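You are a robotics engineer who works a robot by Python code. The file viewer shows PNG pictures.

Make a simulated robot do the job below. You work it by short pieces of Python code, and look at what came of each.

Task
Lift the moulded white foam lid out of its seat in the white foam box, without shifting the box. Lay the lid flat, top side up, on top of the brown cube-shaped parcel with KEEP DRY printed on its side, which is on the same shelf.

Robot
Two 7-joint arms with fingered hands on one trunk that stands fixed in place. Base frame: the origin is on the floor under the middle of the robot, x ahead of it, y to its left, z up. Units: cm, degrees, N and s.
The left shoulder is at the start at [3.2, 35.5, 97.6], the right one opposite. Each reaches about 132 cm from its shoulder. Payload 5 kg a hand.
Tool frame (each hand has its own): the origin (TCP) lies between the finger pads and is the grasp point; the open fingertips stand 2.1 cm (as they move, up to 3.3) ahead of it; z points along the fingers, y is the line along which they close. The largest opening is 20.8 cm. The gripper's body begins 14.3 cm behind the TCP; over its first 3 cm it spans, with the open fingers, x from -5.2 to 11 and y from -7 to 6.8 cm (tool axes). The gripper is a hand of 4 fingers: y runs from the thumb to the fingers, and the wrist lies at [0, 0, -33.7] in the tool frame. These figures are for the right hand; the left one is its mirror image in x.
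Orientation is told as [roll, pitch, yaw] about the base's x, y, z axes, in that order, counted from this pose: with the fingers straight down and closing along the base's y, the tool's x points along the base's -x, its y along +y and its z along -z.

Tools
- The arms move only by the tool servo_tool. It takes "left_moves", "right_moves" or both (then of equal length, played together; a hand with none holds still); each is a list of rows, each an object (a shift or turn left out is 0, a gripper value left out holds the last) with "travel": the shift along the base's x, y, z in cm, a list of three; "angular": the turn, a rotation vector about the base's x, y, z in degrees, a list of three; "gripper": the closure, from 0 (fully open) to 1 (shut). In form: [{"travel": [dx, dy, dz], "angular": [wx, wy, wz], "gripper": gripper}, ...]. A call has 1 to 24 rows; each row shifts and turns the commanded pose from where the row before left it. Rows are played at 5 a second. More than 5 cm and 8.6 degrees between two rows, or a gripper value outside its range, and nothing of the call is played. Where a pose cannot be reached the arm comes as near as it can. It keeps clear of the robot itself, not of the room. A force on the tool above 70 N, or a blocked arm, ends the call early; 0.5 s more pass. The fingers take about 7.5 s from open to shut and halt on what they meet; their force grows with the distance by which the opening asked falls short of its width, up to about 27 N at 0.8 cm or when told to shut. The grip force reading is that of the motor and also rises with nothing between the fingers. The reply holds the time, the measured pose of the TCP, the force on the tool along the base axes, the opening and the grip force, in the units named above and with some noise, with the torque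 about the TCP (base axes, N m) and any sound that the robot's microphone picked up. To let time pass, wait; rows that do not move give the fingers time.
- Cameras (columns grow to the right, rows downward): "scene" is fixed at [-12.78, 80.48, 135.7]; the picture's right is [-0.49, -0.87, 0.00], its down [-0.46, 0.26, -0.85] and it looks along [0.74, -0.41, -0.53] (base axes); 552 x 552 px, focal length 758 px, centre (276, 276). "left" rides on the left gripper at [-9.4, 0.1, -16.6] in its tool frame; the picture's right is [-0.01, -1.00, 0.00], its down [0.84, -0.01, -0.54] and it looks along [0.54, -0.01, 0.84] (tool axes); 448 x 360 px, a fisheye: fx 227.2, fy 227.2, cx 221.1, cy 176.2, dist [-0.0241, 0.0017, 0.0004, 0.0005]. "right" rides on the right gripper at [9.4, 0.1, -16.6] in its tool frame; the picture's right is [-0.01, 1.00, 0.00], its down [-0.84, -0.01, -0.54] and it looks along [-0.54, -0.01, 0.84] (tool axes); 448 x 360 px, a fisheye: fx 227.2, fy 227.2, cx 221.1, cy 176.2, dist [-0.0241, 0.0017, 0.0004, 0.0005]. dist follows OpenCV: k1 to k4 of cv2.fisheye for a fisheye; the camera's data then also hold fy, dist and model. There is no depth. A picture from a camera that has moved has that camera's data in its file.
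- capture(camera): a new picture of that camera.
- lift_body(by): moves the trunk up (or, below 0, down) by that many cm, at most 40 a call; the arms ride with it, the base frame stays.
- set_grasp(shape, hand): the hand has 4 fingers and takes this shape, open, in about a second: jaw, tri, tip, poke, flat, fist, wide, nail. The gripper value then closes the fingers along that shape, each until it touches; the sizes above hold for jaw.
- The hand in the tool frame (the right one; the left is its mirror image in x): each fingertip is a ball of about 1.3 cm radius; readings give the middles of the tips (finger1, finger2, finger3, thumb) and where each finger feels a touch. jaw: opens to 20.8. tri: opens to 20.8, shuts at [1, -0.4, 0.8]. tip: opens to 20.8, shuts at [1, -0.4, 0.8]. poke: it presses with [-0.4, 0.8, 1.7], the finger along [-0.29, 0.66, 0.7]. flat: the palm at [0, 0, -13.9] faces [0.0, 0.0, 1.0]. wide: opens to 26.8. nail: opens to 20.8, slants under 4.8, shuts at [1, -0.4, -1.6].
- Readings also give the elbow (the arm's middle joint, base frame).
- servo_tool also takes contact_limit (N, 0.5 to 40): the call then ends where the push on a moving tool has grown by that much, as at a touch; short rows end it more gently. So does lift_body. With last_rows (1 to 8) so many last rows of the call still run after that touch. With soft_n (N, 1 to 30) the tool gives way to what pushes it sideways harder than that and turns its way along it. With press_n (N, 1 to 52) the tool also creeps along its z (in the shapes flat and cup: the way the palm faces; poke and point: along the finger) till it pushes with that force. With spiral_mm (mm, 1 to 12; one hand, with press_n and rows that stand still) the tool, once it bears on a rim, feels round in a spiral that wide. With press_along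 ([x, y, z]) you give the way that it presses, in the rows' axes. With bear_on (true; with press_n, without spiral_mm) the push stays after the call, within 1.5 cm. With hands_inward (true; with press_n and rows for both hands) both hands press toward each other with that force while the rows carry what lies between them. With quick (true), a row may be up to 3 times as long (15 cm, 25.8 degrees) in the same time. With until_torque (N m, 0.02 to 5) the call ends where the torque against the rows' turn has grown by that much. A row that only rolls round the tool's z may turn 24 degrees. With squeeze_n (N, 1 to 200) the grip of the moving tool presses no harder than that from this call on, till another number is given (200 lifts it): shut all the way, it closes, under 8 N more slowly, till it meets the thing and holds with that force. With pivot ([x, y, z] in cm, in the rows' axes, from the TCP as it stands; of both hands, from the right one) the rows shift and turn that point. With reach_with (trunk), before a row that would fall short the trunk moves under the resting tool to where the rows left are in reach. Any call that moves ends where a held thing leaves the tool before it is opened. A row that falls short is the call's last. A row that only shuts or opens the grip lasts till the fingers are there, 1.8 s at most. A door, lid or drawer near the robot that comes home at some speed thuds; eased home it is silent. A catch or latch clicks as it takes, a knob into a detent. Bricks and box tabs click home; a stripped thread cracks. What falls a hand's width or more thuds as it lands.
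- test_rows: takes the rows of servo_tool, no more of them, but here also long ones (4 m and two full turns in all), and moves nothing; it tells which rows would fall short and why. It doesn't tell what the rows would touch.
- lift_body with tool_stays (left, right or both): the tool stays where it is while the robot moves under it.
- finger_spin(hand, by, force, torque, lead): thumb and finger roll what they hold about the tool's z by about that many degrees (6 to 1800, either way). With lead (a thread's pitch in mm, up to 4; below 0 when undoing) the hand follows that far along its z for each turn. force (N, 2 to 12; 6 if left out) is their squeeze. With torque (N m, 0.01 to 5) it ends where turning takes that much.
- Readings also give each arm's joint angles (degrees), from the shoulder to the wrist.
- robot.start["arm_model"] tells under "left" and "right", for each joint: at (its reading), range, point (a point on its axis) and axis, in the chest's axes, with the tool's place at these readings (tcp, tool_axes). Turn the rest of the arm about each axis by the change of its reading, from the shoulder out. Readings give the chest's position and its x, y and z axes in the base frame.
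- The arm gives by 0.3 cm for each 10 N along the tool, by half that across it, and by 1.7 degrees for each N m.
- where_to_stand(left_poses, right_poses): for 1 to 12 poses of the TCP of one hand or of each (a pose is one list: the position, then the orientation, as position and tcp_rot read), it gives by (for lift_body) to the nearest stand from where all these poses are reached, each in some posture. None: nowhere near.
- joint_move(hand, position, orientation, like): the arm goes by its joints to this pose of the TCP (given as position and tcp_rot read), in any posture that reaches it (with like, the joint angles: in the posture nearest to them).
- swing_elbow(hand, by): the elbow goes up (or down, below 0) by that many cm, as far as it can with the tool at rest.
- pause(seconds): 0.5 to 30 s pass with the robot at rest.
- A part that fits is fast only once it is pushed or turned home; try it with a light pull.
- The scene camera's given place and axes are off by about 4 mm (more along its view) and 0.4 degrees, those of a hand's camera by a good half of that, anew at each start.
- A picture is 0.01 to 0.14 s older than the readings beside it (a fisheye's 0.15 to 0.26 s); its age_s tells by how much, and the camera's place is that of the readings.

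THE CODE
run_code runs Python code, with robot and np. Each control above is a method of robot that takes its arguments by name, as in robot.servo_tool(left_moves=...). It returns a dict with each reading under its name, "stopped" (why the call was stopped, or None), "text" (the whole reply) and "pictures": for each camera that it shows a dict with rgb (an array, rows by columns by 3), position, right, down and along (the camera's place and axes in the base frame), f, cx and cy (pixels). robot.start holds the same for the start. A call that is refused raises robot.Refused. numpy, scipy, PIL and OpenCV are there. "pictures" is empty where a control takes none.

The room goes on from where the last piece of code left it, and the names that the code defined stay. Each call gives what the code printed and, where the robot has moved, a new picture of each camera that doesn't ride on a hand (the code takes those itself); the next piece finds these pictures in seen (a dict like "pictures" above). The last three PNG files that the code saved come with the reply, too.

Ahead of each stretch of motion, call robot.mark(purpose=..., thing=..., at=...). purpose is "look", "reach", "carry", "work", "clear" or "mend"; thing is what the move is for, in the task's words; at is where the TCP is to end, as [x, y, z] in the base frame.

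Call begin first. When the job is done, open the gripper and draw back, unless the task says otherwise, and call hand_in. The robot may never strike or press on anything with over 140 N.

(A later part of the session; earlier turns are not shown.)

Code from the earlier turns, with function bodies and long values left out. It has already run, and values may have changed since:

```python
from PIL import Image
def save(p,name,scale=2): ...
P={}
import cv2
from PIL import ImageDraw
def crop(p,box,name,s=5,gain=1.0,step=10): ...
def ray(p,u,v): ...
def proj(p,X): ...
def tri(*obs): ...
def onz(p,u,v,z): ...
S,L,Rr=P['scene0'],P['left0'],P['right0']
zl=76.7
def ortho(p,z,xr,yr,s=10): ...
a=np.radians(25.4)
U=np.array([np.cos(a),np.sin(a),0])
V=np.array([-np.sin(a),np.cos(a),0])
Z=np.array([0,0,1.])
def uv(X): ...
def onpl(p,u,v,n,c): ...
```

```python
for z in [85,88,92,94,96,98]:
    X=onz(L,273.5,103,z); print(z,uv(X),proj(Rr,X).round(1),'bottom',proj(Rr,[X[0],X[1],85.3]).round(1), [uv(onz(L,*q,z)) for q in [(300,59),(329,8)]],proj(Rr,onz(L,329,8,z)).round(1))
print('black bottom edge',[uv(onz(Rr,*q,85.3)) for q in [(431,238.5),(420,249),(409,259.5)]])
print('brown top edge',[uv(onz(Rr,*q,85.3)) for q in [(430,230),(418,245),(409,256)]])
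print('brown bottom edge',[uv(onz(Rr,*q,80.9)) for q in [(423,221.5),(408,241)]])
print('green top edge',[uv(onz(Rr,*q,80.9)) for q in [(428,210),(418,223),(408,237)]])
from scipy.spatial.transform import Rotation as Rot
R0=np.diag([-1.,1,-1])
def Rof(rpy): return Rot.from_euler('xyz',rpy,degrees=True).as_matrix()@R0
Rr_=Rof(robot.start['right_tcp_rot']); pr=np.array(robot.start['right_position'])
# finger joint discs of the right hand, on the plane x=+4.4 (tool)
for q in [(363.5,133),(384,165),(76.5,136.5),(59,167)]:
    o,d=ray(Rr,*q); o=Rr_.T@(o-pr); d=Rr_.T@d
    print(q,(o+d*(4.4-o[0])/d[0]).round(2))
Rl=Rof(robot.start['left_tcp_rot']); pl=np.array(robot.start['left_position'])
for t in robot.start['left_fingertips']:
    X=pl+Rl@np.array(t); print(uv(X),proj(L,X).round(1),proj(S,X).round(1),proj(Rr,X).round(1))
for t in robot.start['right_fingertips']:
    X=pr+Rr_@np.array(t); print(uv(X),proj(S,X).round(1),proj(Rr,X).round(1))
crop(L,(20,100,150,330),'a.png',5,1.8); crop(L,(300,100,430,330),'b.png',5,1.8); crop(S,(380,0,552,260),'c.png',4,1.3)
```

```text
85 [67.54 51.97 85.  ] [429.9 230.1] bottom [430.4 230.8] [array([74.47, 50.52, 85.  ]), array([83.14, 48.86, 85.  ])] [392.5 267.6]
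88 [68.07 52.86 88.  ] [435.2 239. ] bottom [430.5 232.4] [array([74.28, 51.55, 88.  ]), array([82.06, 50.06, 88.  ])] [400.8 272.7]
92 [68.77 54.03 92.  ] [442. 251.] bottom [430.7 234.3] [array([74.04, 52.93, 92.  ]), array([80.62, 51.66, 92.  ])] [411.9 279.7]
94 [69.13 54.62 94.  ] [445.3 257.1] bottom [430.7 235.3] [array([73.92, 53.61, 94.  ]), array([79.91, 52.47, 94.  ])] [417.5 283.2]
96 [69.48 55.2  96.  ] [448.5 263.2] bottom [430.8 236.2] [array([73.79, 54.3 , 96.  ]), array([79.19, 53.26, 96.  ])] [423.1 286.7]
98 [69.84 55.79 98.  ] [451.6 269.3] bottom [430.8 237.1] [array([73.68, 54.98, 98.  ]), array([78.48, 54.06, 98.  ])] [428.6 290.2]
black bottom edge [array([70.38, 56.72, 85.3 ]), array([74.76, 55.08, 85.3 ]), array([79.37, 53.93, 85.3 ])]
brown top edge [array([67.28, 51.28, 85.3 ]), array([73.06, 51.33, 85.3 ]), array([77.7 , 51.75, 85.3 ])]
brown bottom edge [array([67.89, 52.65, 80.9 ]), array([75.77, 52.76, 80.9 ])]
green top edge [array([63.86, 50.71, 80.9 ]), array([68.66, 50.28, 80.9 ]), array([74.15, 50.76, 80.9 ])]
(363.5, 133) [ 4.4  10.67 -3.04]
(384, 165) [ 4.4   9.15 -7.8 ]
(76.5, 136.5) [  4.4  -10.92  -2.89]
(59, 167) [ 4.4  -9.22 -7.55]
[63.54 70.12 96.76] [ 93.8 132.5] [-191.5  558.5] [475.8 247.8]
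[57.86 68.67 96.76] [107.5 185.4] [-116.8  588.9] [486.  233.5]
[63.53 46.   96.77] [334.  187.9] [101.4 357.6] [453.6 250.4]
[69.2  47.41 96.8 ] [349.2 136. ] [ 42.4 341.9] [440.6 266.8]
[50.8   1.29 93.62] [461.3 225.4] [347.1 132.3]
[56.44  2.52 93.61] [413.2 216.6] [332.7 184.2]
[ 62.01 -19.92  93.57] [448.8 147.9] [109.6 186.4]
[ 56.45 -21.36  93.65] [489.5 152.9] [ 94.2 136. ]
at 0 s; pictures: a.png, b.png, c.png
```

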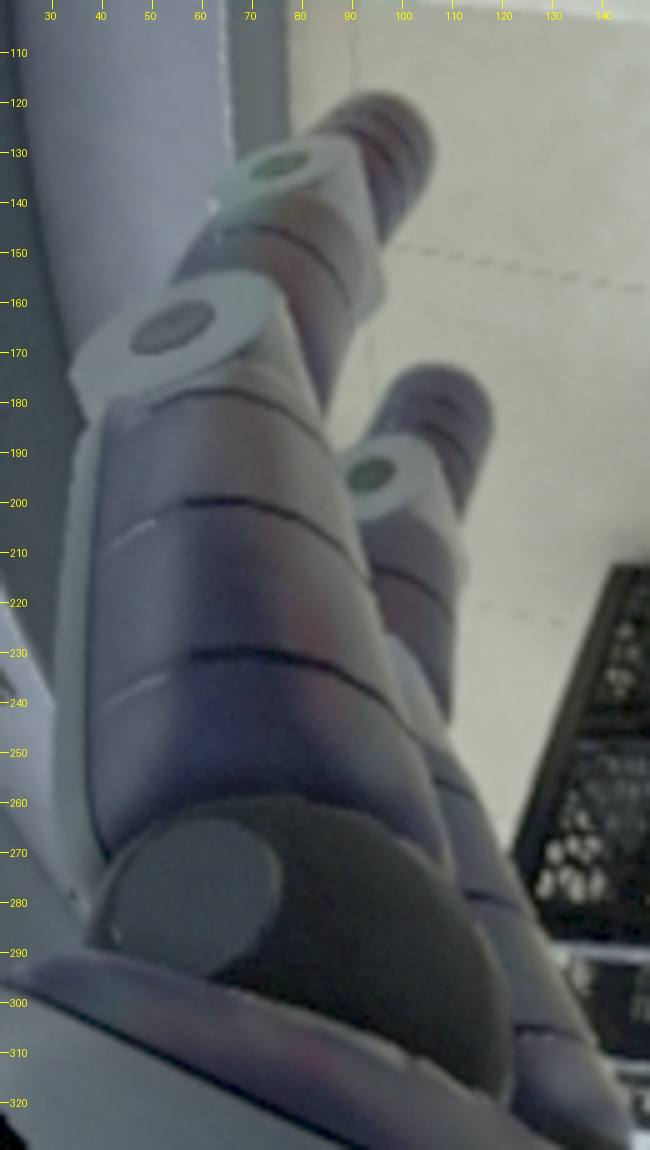

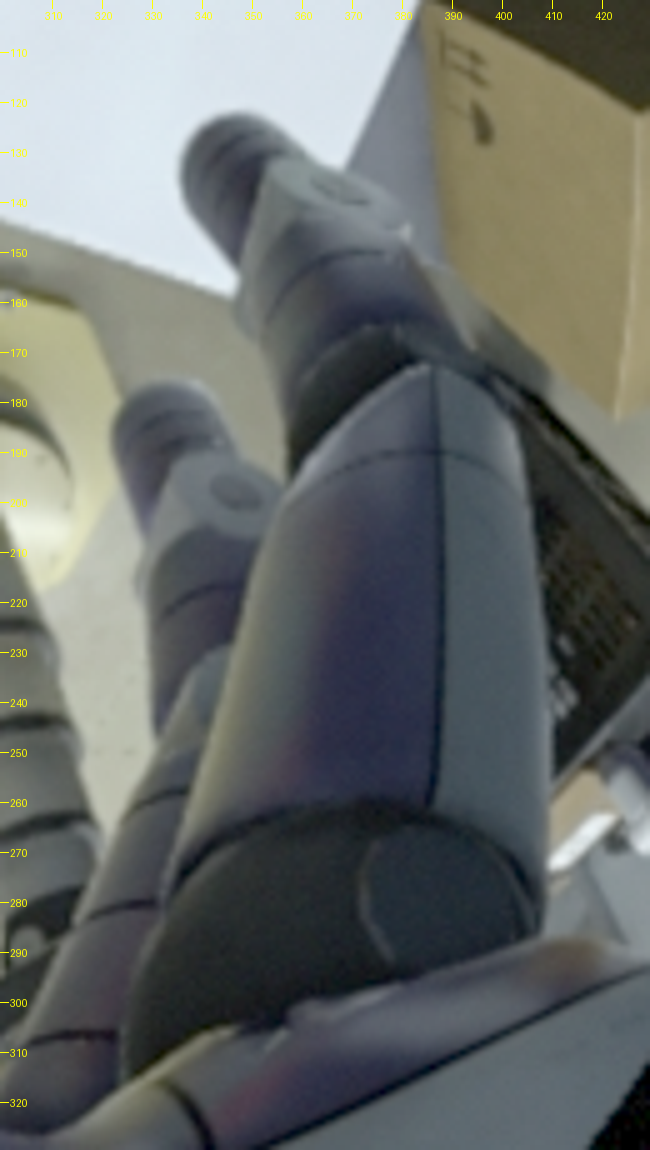

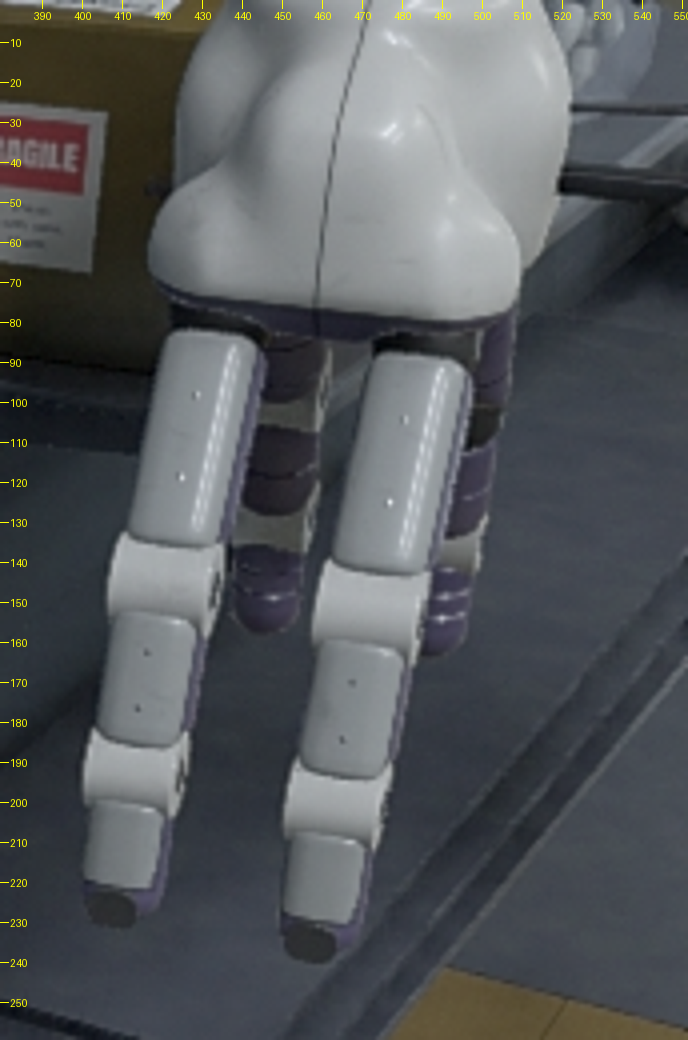

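```python
def W(u,v,z): return u*U+v*V+z*Z
from math import comb
def bez(C,n,ease=True):
    C=np.array(C,float); k=len(C)-1; t=np.linspace(0,1,600)
    B=sum(comb(k,i)*((1-t)**(k-i)*t**i)[:,None]*C[i] for i in range(k+1))
    s=np.r_[0,np.cumsum(np.linalg.norm(np.diff(B,axis=0),axis=1))]; s/=s[-1]
    f=np.linspace(0,1,n+1)
    if ease: f=0.3*f+0.7*(3*f**2-2*f**3)
    return np.stack([np.interp(f,s,B[:,j]) for j in range(3)],1),f
def rows(pts,f,rv=(0,0,0),g=None):
    out=[]
    for i in range(1,len(pts)):
        r={'travel':[float(x) for x in pts[i]-pts[i-1]],'angular':[float(x*(f[i]-f[i-1])) for x in rv]}
        if g is not None: r['gripper']=float(g)
        out.append(r)
    return out
hover=W(73.5,36.7,86)
pts,f=bez([pl,W(64,45,98.5),W(73.5,36.2,100),hover],12)
rv=Rot.from_matrix(Rof([0,0,25.4])@Rl.T).as_rotvec(degrees=True)
R1=rows(pts,f,rv)
for p_,f_ in zip(pts,f):
    Rm=Rot.from_rotvec(rv*f_,degrees=True).as_matrix()@Rl
    print(uv(p_),uv(p_+Rm@np.array([-2.9,11.7,0.8])))
t=robot.test_rows(left_moves=R1+[{'travel':[0,0,-9]},{'travel':[0,0,10]},{'travel':list(W(74.4,0.5,87)-W(73.5,36.7,87)),'angular':[0,0,3]},{'travel':[0,0,-5]}])
print(t['text'])
```

```text
[63.54 58.07 97.56] [63.55 70.12 96.77]
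[63.61 56.84 97.65] [63.73 68.9  96.86]
[63.84 54.86 97.8 ] [64.14 66.91 97.  ]
[64.34 52.3  97.98] [64.89 64.34 97.18]
[65.22 49.35 98.11] [66.05 61.38 97.32]
[66.51 46.22 98.07] [67.65 58.22 97.27]
[68.17 43.13 97.62] [69.64 55.09 96.83]
[70.04 40.36 96.47] [71.82 52.28 95.67]
[71.72 38.31 94.39] [73.81 50.18 93.59]
[72.8  37.19 91.75] [75.18 49.01 90.95]
[73.31 36.77 89.22] [75.92 48.54 88.42]
[73.47 36.68 87.23] [76.26 48.41 86.43]
[73.5 36.7 86. ] [76.4 48.4 85.2]
every row is in reach
left fingertips at the last pose, as now bent (base frame): [[64.0, 44.1, 81.2], [58.9, 41.3, 81.2], [70.1, 20.7, 81.2], [75.2, 23.5, 81.2]]
at 0 s; pictures: scene
```

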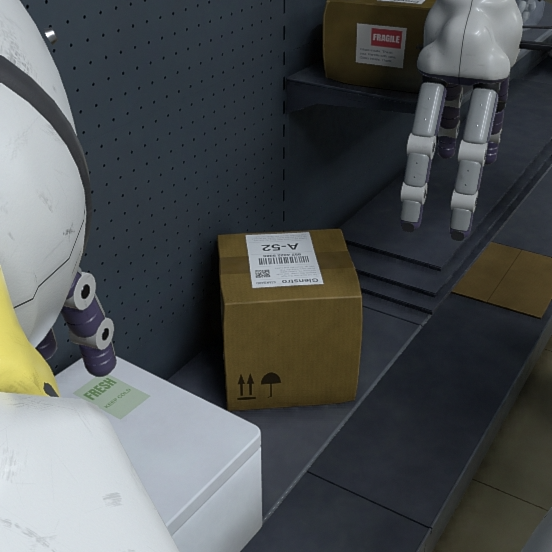

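```python
pts,f=bez([pl,W(62.5,38,99.5),W(73.0,35.5,101),hover],12)
R1=rows(pts,f,rv)
for p_,f_ in zip(pts,f):
    Rm=Rot.from_rotvec(rv*f_,degrees=True).as_matrix()@Rl
    print(uv(p_+Rm@np.array([-2.9,11.7,0.8])))
robot.mark(purpose='reach',thing='white foam lid',at=[float(x) for x in W(73.5,37,77)])
r=robot.servo_tool(left_moves=R1); print(r['text'])
def caps(tag):
    for c in ['scene','left','right']:
        P[c+tag]=robot.capture(camera=c)['pictures'][c]
caps('1')
save(P['left1'],'a.png'); ortho(P['left1'],zl,(25,75),(40,90),20).save('b.png'); save(P['scene1'],'c.png')
```

```text
[63.55 70.12 96.77]
[63.61 68.79 96.9 ]
[63.78 66.62 97.11]
[64.16 63.79 97.4 ]
[64.88 60.47 97.71]
[66.1  56.88 97.94]
[68.   53.35 97.83]
[70.61 50.41 96.82]
[73.19 48.79 94.44]
[74.87 48.29 91.45]
[75.78 48.25 88.69]
[76.22 48.33 86.53]
[76.4 48.4 85.2]
time_s: 2.9
left_position: [50.69, 64.74, 85.98]
left_tcp_rot: [0.1, 0.1, 25.8]
left_ft_force: [-0.9, -0.1, -0.1]
left_wrist_torque: [0.03, -0.06, 0.04]
left_grip_width: 20.77
left_finger_force: 0.2
left_shape: jaw
left_fingertips: [[-2.89, 11.7, 0.81], [2.97, 11.66, 0.79], [2.91, -11.71, 0.78], [-2.93, -11.71, 0.77]]
left_joint angles: [4.2, 120.2, 4.0, 113.5, -60.0, 83.2, -41.9]
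left_elbow: [5.98, 79.51, 123.52]
right_position: [54.96, 15.79, 94.45]
right_tcp_rot: [0.0, 0.0, 39.4]
right_ft_force: [0.3, -0.8, 0.4]
right_wrist_torque: [0.03, -0.01, 0.01]
right_grip_width: 20.82
right_finger_force: 0.0
right_shape: jaw
right_fingertips: [[2.9, 11.66, 0.8], [-2.87, 11.49, 0.81], [-2.84, -11.63, 0.85], [2.9, -11.69, 0.77]]
right_joint angles: [105.4, -4.9, -68.2, 81.7, -79.5, 111.8, 141.7]
right_elbow: [51.75, -27.57, 110.1]
left joints allow a turn about the tool's z of: [130.0, -230.0]
trunk travel left (down, up): [-35.4, 26.7]
chest position: [1.12, -0.03, 97.61]
chest axes: [[0.9989, 0.0, -0.0459], [0.0, 1.0, 0.0], [0.0459, 0.0, 0.9989]]
at 3 s; pictures: scene, a.png, b.png, c.png
```

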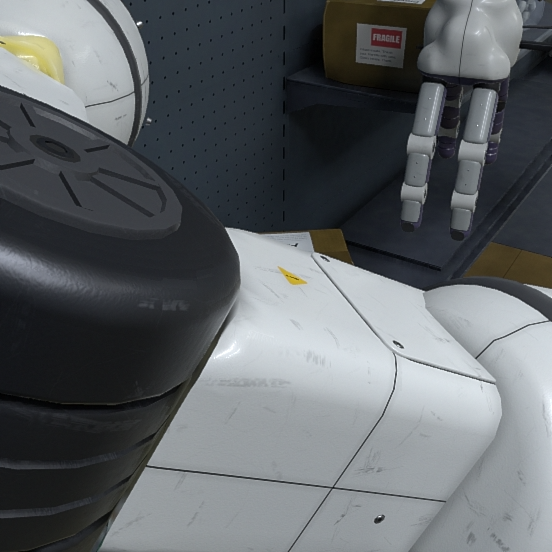

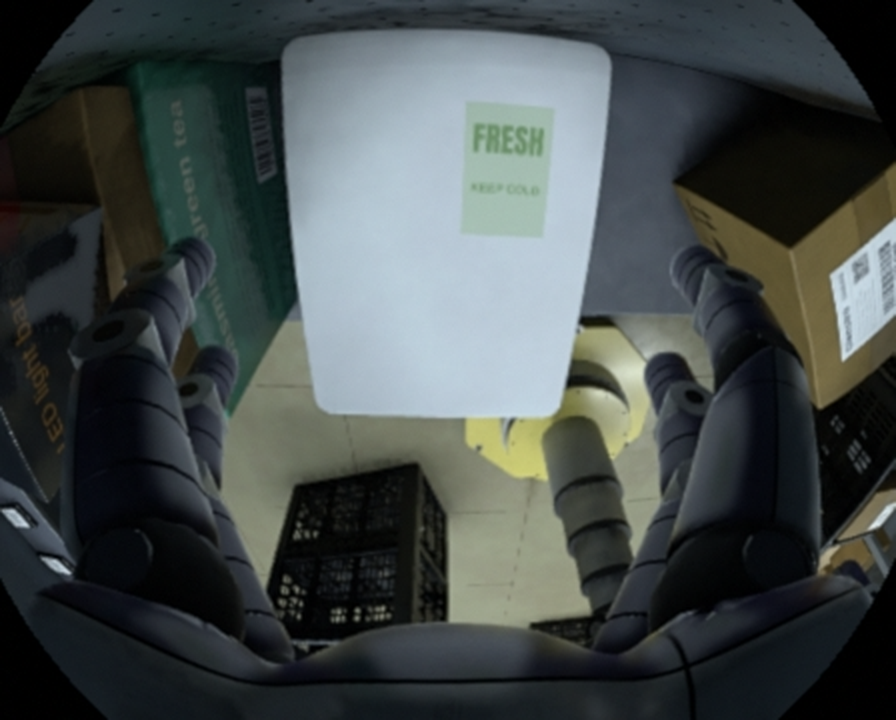

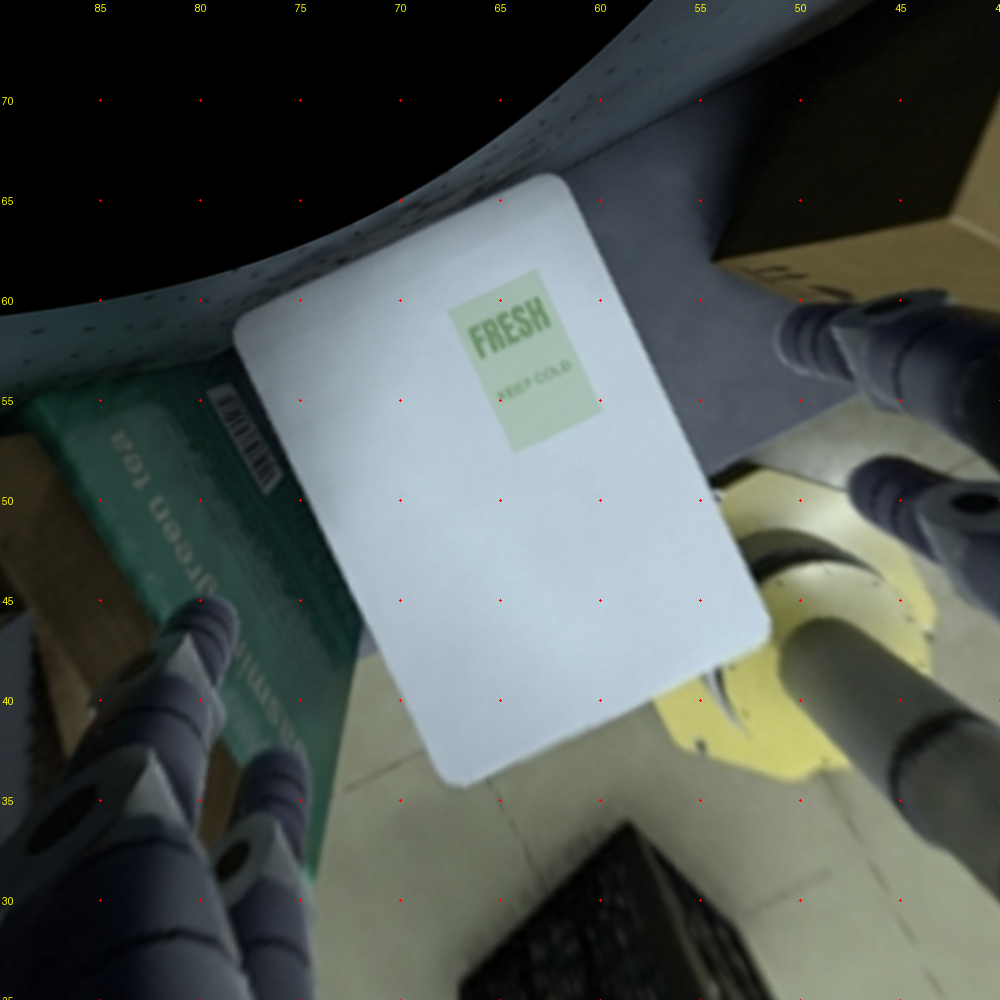

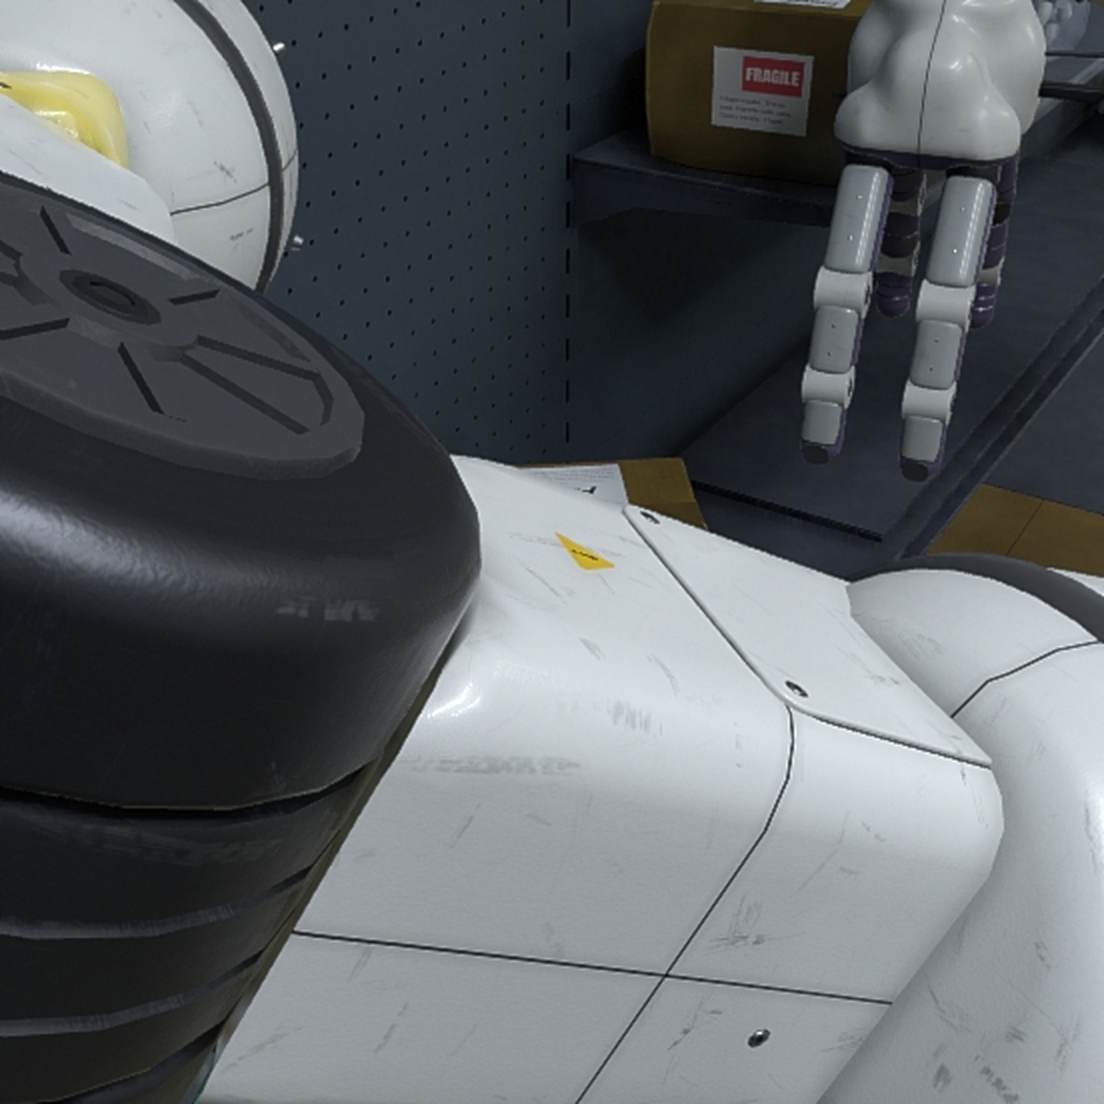

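```python
L1=P['left1']
from scipy.ndimage import map_coordinates, gaussian_filter1d
def samp(p,Xs,img=None):
    q=np.array([proj(p,X) for X in Xs]); g=p['rgb'].mean(2) if img is None else img
    return map_coordinates(g,[q[:,1],q[:,0]],order=1)
def edge(p,A,B,n=121,img=None):
    Xs=np.linspace(A,B,n); g=np.abs(gaussian_filter1d(samp(p,Xs,img),4,order=1)); return Xs[g.argmax()]
for z in [76.2,76.7]:
  for nm,p in [('L1',L1),('L0',L)]:
    print(z,nm,'right',[uv(edge(p,W(u,26.3,z),W(u,29,z)))[1] for u in [64,68,72,76,80,84]],'left',[uv(edge(p,W(u,45,z),W(u,47.3,z)))[1] for u in [64,68,72,76,80,84]])
    print('   front',[uv(edge(p,W(59,v,z),W(62,v,z)))[0] for v in [31,37,43]],'back',[uv(edge(p,W(85.5,v,z),W(88.5,v,z)))[0] for v in [31,37,43]])
for o in [[(L1,271.3,118.8),(L,371.5,96.5),(S,149.7,395.5)],[(L1,230.3,116.7),(L,353.5,86.5),(S,120,418.7)],[(L1,233,50.3),(L,366.7,50),(S,72,392.5)],[(L1,277,54),(L,384.5,61.5)]]:
    print(tri(*o[:2]),tri(*o))
def overlay(p,r,name,s=3,extra=[]):
    a=np.clip(255*(p['rgb']/255.)**(1/1.6),0,255).astype(np.uint8)
    im=Image.fromarray(a).resize((448*s,360*s),Image.BICUBIC); d=ImageDraw.Draw(im)
    Rm=Rof(r['left_tcp_rot']); pp=np.array(r['left_position'])
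    for t in r['left_fingertips']:
        X=pp+Rm@np.array(t); w=X-p['position']; w/=np.linalg.norm(w); e1=np.cross(w,Z+.1*U); e1/=np.linalg.norm(e1); e2=np.cross(w,e1)
        for an in np.linspace(0,6.28,24):
            q=(proj(p,X+1.3*(np.cos(an)*e1+np.sin(an)*e2))+.5)*s; d.ellipse([q[0]-1,q[1]-1,q[0]+1,q[1]+1],fill=(255,0,0))
    for X in extra:
        q=(proj(p,X)+.5)*s; d.ellipse([q[0]-1.5,q[1]-1.5,q[0]+1.5,q[1]+1.5],fill=(255,255,0))
    im.save(name)
overlay(L1,r,'a.png',3,[W(u,50.7,80.9) for u in np.arange(63.6,88,2)]+[W(u,51.4,85.3) for u in np.arange(67,88,2)])
print('green edge',[uv(onz(L1,*q,80.9)) for q in [(67,32),(72,70),(82,115),(114,209)]])
print('peg',[onz(L1,*q,60.8) for q in [(310,27),(345,33),(370,41)]])
```

```text
76.2 L1 right [np.float64(27.38), np.float64(27.4), np.float64(27.36), np.float64(27.36), np.float64(27.34), np.float64(27.31)] left [np.float64(46.11), np.float64(46.09), np.float64(46.17), np.float64(46.13), np.float64(46.11), np.float64(46.11)]
   front [np.float64(60.42), np.float64(60.35), np.float64(60.48)] back [np.float64(87.05), np.float64(87.0), np.float64(87.07)]
76.2 L0 right [np.float64(28.82), np.float64(27.42), np.float64(27.33), np.float64(27.31), np.float64(27.38), np.float64(27.33)] left [np.float64(46.19), np.float64(46.21), np.float64(46.17), np.float64(46.19), np.float64(46.15), np.float64(45.73)]
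   front [np.float64(61.55), np.float64(60.18), np.float64(60.18)] back [np.float64(86.88), np.float64(86.88), np.float64(86.9)]
76.7 L1 right [np.float64(27.54), np.float64(27.58), np.float64(27.56), np.float64(27.54), np.float64(27.52), np.float64(27.49)] left [np.float64(45.92), np.float64(45.94), np.float64(45.98), np.float64(45.98), np.float64(45.94), np.float64(45.94)]
   front [np.float64(60.88), np.float64(60.78), np.float64(60.9)] back [np.float64(86.97), np.float64(86.93), np.float64(87.0)]
76.7 L0 right [np.float64(27.2), np.float64(27.83), np.float64(27.78), np.float64(27.76), np.float64(27.85), np.float64(27.78)] left [np.float64(46.42), np.float64(46.4), np.float64(46.34), np.float64(46.38), np.float64(46.34), np.float64(45.88)]
   front [np.float64(61.5), np.float64(60.32), np.float64(60.37)] back [np.float64(86.68), np.float64(86.7), np.float64(86.72)]
(array([54.31, 59.53, 76.03]), [0.01, 0.01]) (array([54.3 , 59.81, 76.38]), [0.16, 0.13, 0.2])
(array([52.16, 64.11, 76.08]), [0.04, 0.04]) (array([52.17, 64.27, 76.35]), [0.11, 0.13, 0.14])
(array([59.44, 67.51, 76.07]), [0.09, 0.09]) (array([59.41, 67.65, 76.27]), [0.11, 0.17, 0.18])
(array([61.6 , 63.  , 76.09]), [0.03, 0.03]) (array([61.6 , 63.  , 76.09]), [0.03, 0.03])
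green edge [array([86.81, 53.14, 80.9 ]), array([82.32, 52.81, 80.9 ]), array([76.98, 52.33, 80.9 ]), array([63.49, 51.18, 80.9 ])]
peg [array([71.29, 56.93, 60.8 ]), array([74.99, 50.34, 60.8 ]), array([77.69, 44.63, 60.8 ])]
at 3 s; pictures: a.png
```

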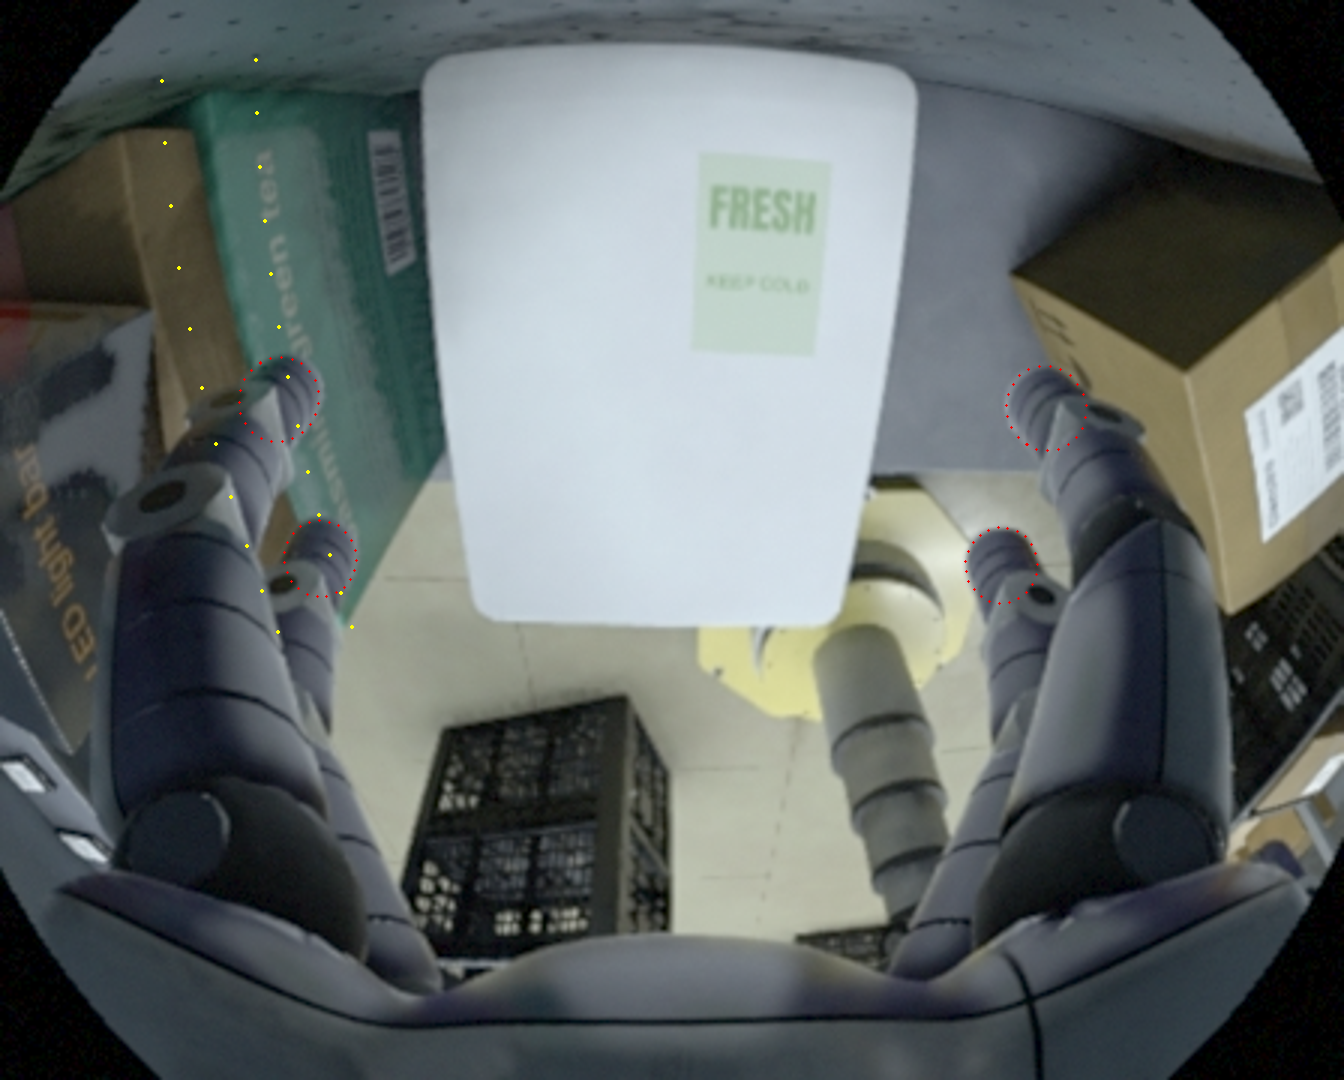

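```python
g1=W(73.65,36.73,77.2)
pts,f=bez([hover,g1],6)
robot.mark(purpose='reach',thing='white foam lid',at=[float(x) for x in g1])
r2=robot.servo_tool(left_moves=rows(pts,f,(0,0,-0.3))); print(r2['text'][:520])
caps('2'); L2=P['left2']; print(uv(np.array(r2['left_position'])),L2['position'])
overlay(L2,r2,'a.png',3); crop(P['right2'],(290,110,448,320),'b.png',5,1.4); ortho(L2,76.2,(25,75),(40,90),20).save('c.png')
```

```text
time_s: 4.6
left_position: [50.8, 64.72, 77.37]
left_tcp_rot: [0.2, 0.1, 25.2]
left_ft_force: [-0.4, -1.7, 0.7]
left_wrist_torque: [0.0, -0.05, -0.02]
left_grip_width: 20.77
left_finger_force: 0.1
left_shape: jaw
left_fingertips: [[-2.89, 11.7, 0.81], [2.97, 11.66, 0.79], [2.91, -11.71, 0.78], [-2.93, -11.71, 0.77]]
left_joint angles: [0.8, 116.6, 0.4, 117.1, -66.7, 77.0, -39.7]
left_elbow: [7.48, 80.97, 120.29]
right_position: [54.97, 15.79, 94.43]
right_tcp_rot: [0.0, 0.0, 39.4]
right_ft_force: [-0.3, 0.5, 0.8]
r
[73.65 36.67 77.37] [59.31 68.91 93.82]
at 5 s; pictures: scene, a.png, b.png, c.png
```

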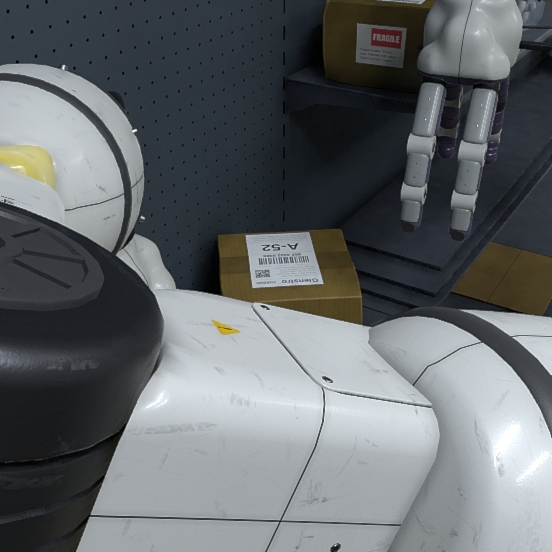

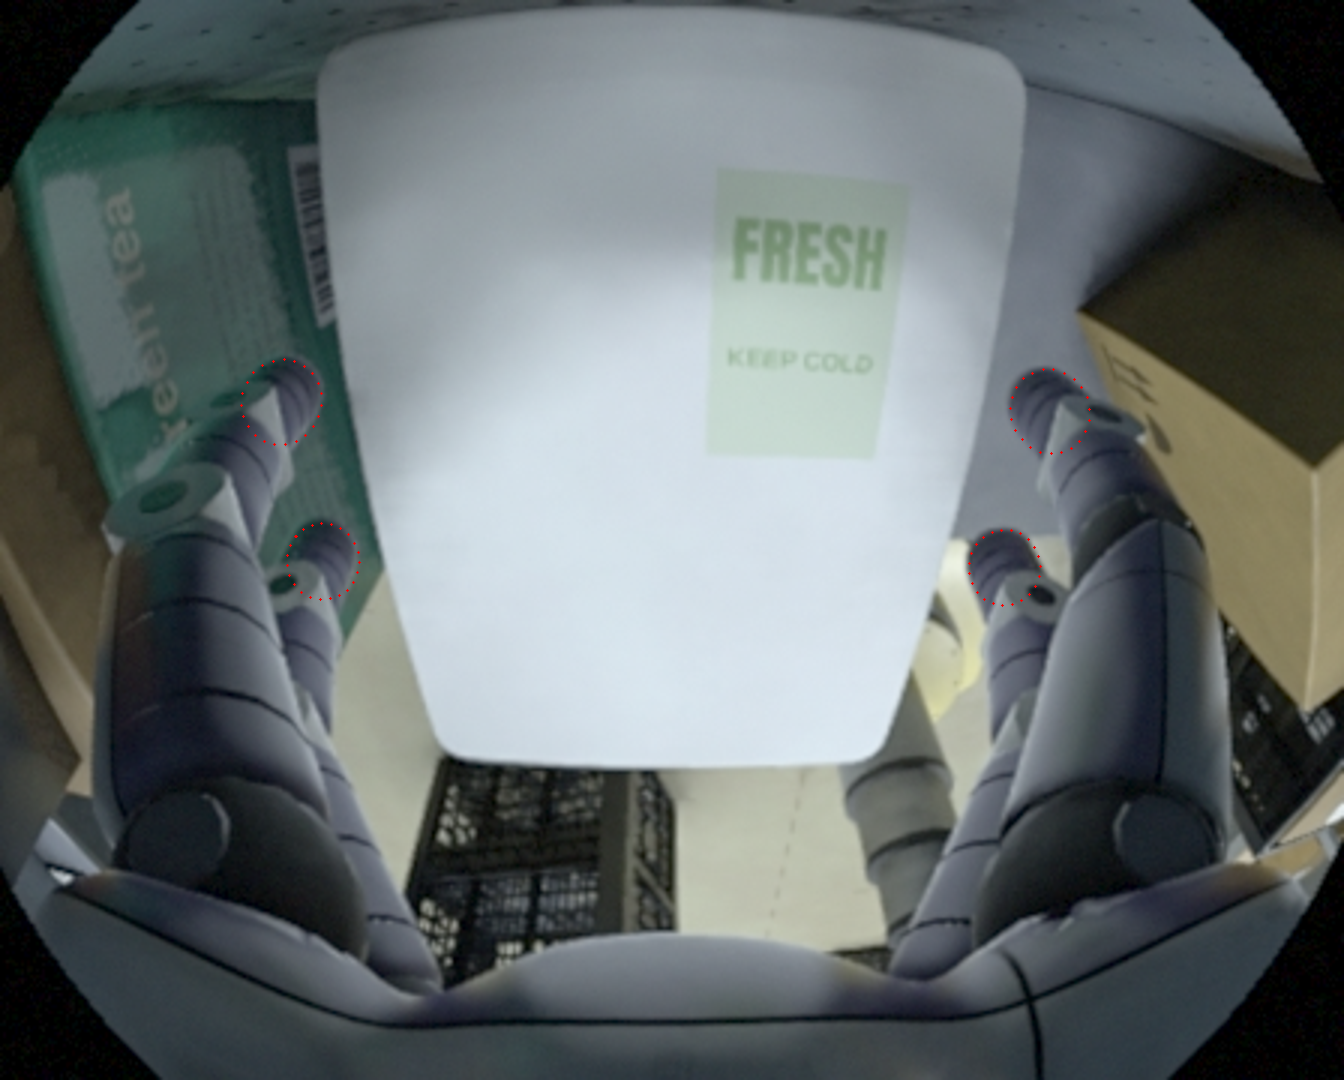

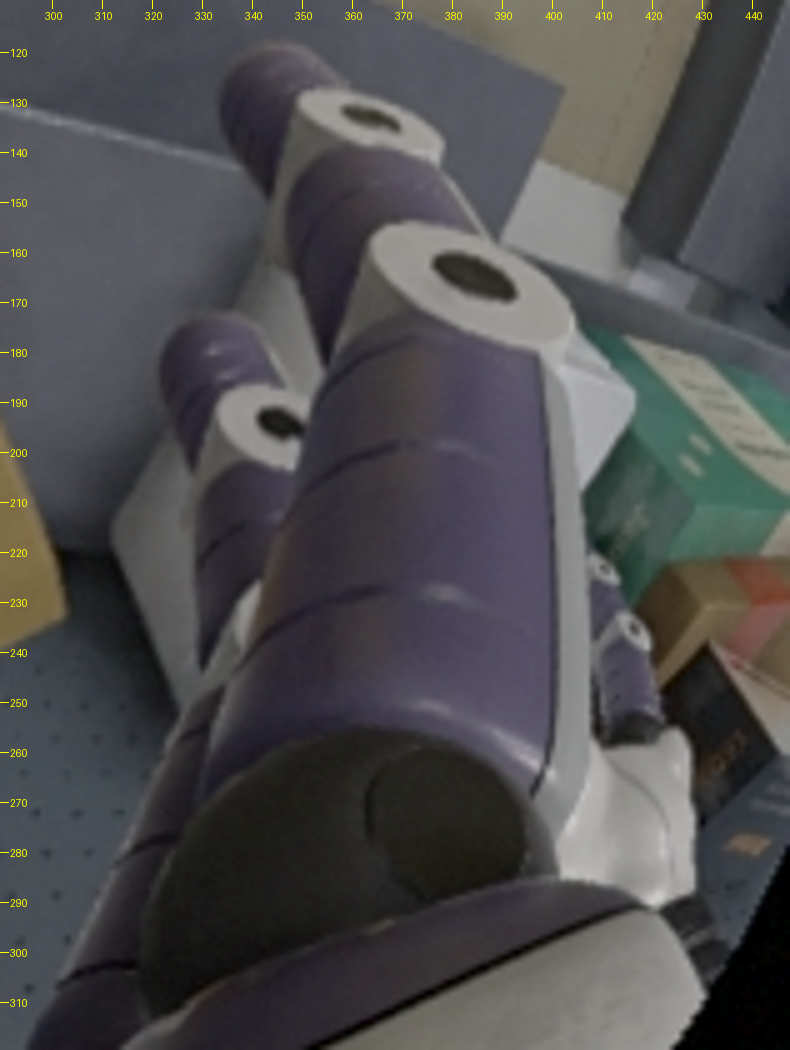

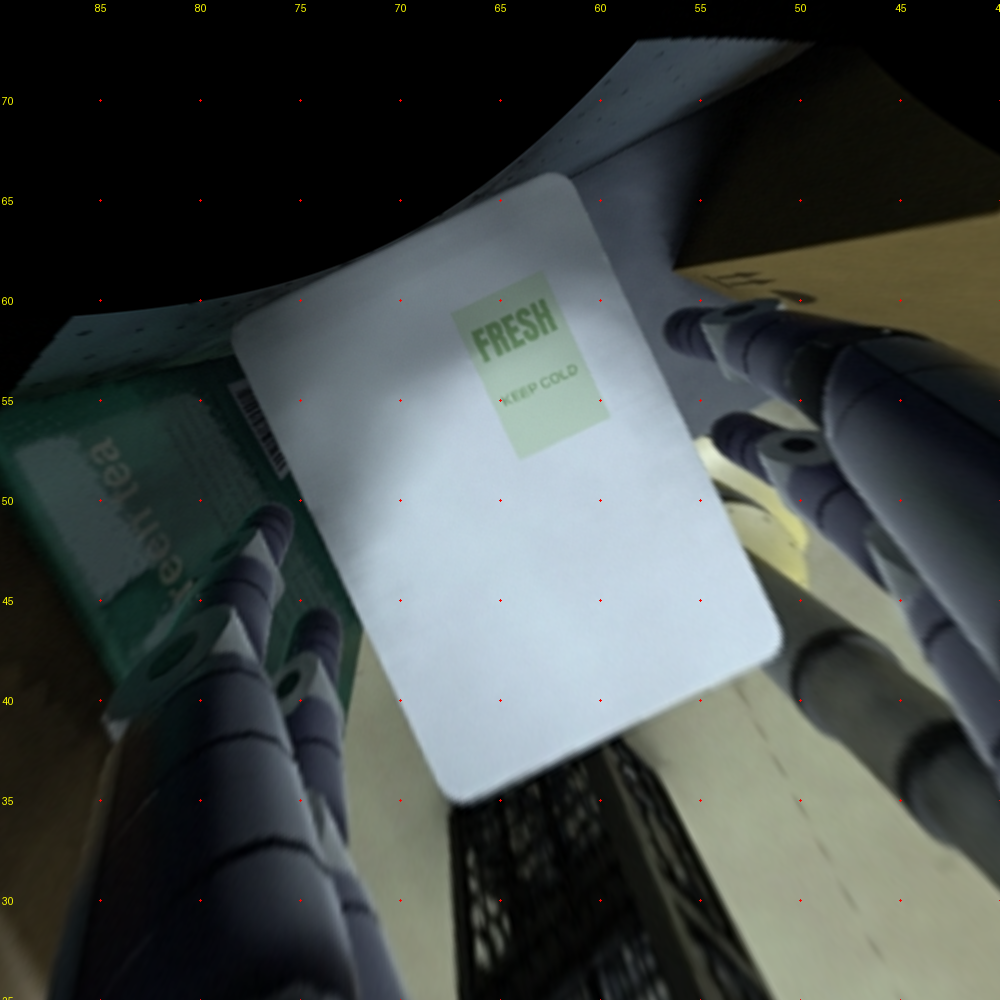

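```python
for z in [75.8,76.1,76.4,76.7]:
  for nm,p in [('L1',L1),('L2',L2)]:
    rr=np.array([uv(edge(p,W(u,26.7,z),W(u,28.3,z)))[1] for u in [64,66,68,73.5,80,82,84]]); ll=np.array([uv(edge(p,W(u,45.3,z),W(u,46.8,z)))[1] for u in [64,66,68,73.5,80,82,84]])
    ff=np.array([uv(edge(p,W(59,v,z),W(62,v,z)))[0] for v in [31,34,37,40,43]]); bb=np.array([uv(edge(p,W(86,v,z),W(87.3,v,z)))[0] for v in [30,31,43,44]])
    print(z,nm,'w %.2f c %.2f  l %.2f c %.2f'%((ll-rr).mean(),(ll+rr).mean()/2,bb.mean()-ff.mean(),(bb.mean()+ff.mean())/2),((ll+rr)/2).round(2))
for o in [[(L1,271.3,118.8),(L2,875/3-.5,459/3-.5)],[(L1,230.3,116.7),(L2,706/3-.5,454/3-.5)]]: print(tri(*o))
print(L1['position'],L2['position'],[robot.capture(camera='left')['pictures']['left']['position'] for i in range(3)])
```

```text
75.8 L1 w 19.03 c 36.73  l 27.07 c 73.60 [36.73 36.74 36.75 36.74 36.71 36.7  36.7 ]
75.8 L2 w 19.26 c 36.70  l 27.44 c 73.26 [36.75 36.76 36.7  36.72 36.7  36.66 36.64]
76.1 L1 w 18.80 c 36.73  l 26.75 c 73.71 [36.74 36.76 36.74 36.73 36.72 36.71 36.7 ]
76.1 L2 w 18.96 c 36.70  l 26.99 c 73.42 [36.73 36.76 36.72 36.72 36.7  36.66 36.64]
76.4 L1 w 18.60 c 36.73  l 26.45 c 73.81 [36.74 36.75 36.74 36.74 36.72 36.72 36.71]
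76.4 L2 w 18.61 c 36.71  l 26.53 c 73.59 [36.76 36.75 36.72 36.7  36.7  36.67 36.64]
76.7 L1 w 18.40 c 36.74  l 26.12 c 73.91 [36.73 36.76 36.75 36.76 36.72 36.72 36.7 ]
76.7 L2 w 18.32 c 36.71  l 26.08 c 73.75 [36.73 36.74 36.74 36.71 36.7  36.67 36.64]
(array([54.49, 59.94, 77.13]), [0.03, 0.03])
(array([52.52, 64.38, 77.38]), [0.0, 0.0])
[ 59.14  68.87 102.5 ] [59.31 68.91 93.82] [array([59.31, 68.91, 93.82]), array([59.31, 68.91, 93.82]), array([59.31, 68.91, 93.82])]
at 5 s; pictures: none, as the robot has not moved
```

```python
g2=g1+np.array([0,0,-0.5])
robot.mark(purpose='reach',thing='white foam lid',at=[float(x) for x in g2])
r3=robot.servo_tool(left_moves=[{'travel':[0,0,-0.3],'gripper':0.03},{'travel':[0,0,-0.2],'gripper':0.06},{'gripper':1.0},{},{}],squeeze_n=12)
def show(r): print('\n'.join(l for l in r['text'].split('\n') if not l.startswith(('right','chest','trunk'))), r['stopped'], uv(np.array(r['left_position'])))
show(r3)
caps('3'); overlay(P['left3'],r3,'a.png',3)
```

```text
time_s: 6.8
left_position: [50.81, 64.81, 76.56]
left_tcp_rot: [0.2, 0.0, 25.2]
left_ft_force: [-0.5, 0.0, 0.4]
left_mean force: [-0.08, -0.04, 0.12]
left_wrist_torque: [0.02, 0.01, 0.0]
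left_grip_width: 18.5
left_finger_force: 12.4
left_shape: jaw
left_fingertips: [[-2.94, 10.39, 0.86], [2.84, 10.49, 0.86], [2.94, -10.52, 0.93], [-2.91, -10.49, 0.84]]
left_touch: [[-2.86, 9.42, 0.89], [2.89, 9.18, 0.98], [2.97, -9.53, 0.92], [-2.95, -9.44, 0.66]]
left_joint angles: [0.4, 116.6, -0.1, 117.3, -67.0, 76.2, -39.8]
left_elbow: [8.01, 80.99, 120.42]
left joints allow a turn about the tool's z of: [130.0, -230.0] None [73.7  36.75 76.56]
at 7 s; pictures: scene, a.png
```

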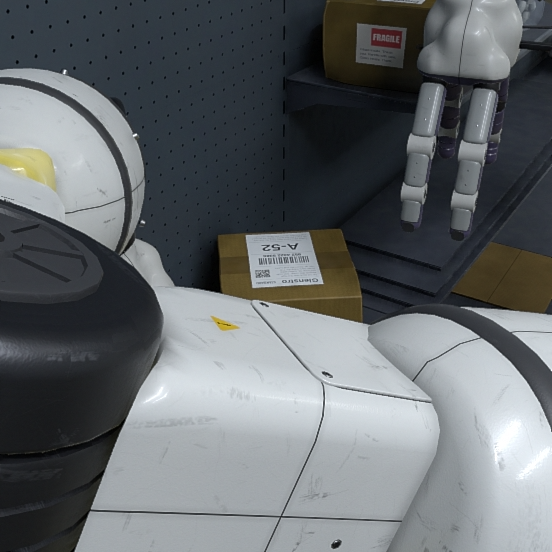

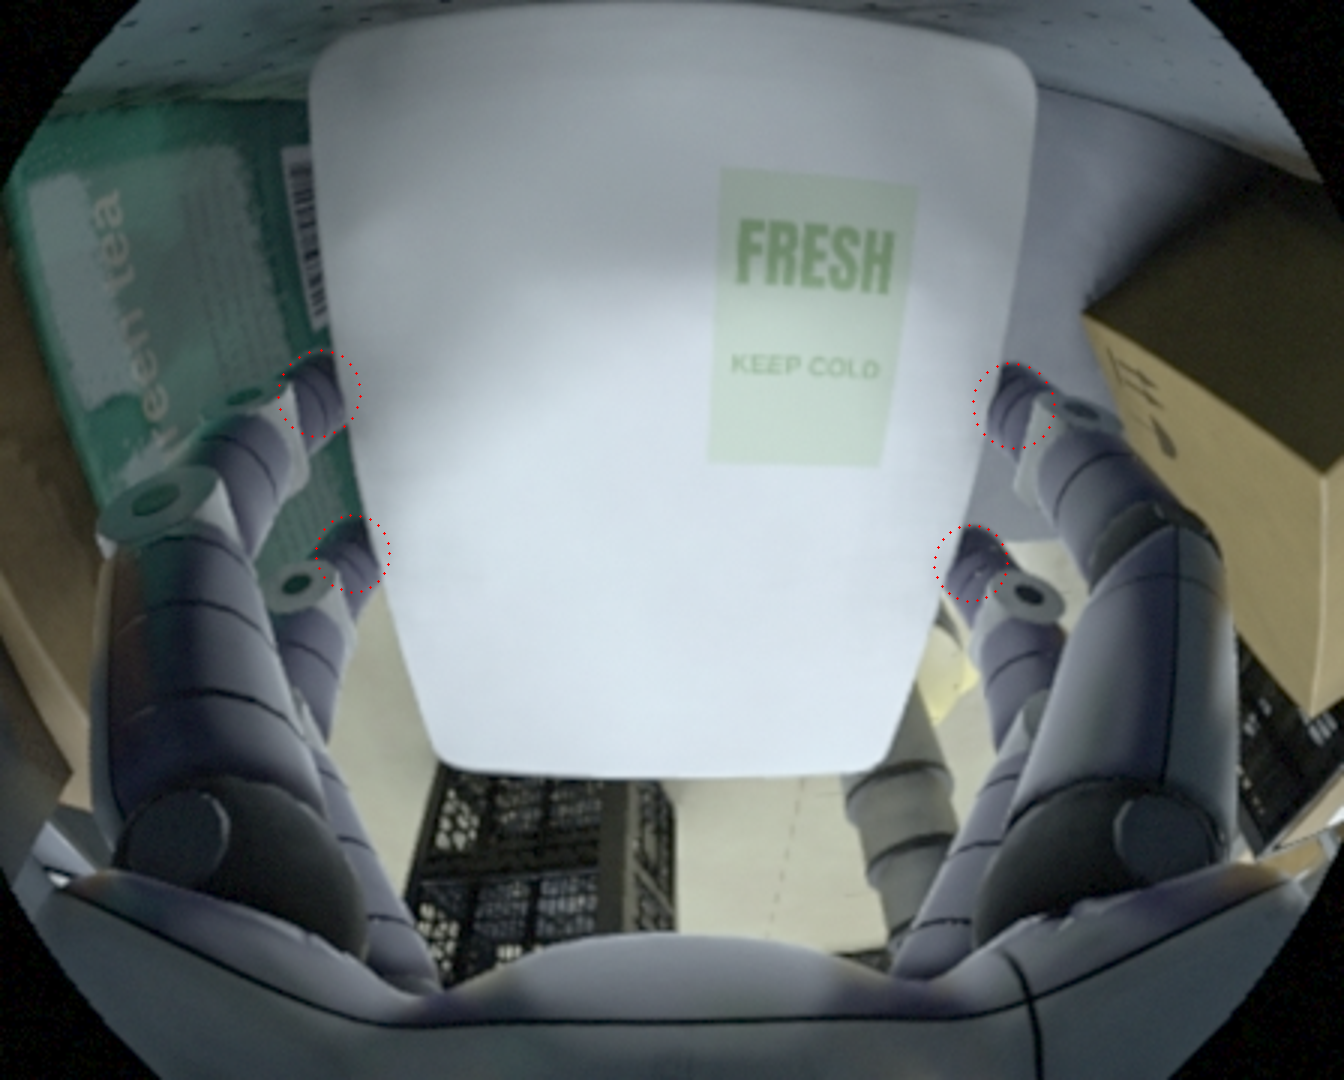

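```python
robot.mark(purpose='carry',thing='white foam lid',at=[float(x) for x in g2+np.array([0,0,1.6])])
r4=robot.servo_tool(left_moves=[{'travel':[0,0,d]} for d in [0.15,0.25,0.35,0.4,0.45]],contact_limit=8)
show(r4)
caps('4'); overlay(P['left4'],r4,'a.png',2)
crop(P['right3'],(295,140,430,270),'b.png',5,1.4);crop(P['right4'],(295,140,430,270),'c.png',5,1.4)
```

```text
time_s: 8.2
left_position: [50.88, 64.86, 78.36]
left_tcp_rot: [0.1, 0.0, 25.2]
left_ft_force: [0.2, 0.5, 0.4]
left_wrist_torque: [0.01, 0.03, -0.02]
left_grip_width: 18.5
left_finger_force: 11.9
left_shape: jaw
left_fingertips: [[-2.94, 10.39, 0.86], [2.84, 10.49, 0.86], [2.94, -10.52, 0.93], [-2.91, -10.49, 0.84]]
left_touch: [[-2.93, 9.42, 0.91], [2.96, 9.26, 0.9], [2.84, -9.51, 0.89], [-2.9, -9.36, 0.61]]
left_joint angles: [1.4, 117.1, 0.4, 116.9, -65.8, 77.4, -40.1]
left_elbow: [7.55, 80.95, 120.6]
left joints allow a turn about the tool's z of: [130.0, -230.0] None [73.78 36.77 78.36]
at 8 s; pictures: scene, a.png, b.png, c.png
```

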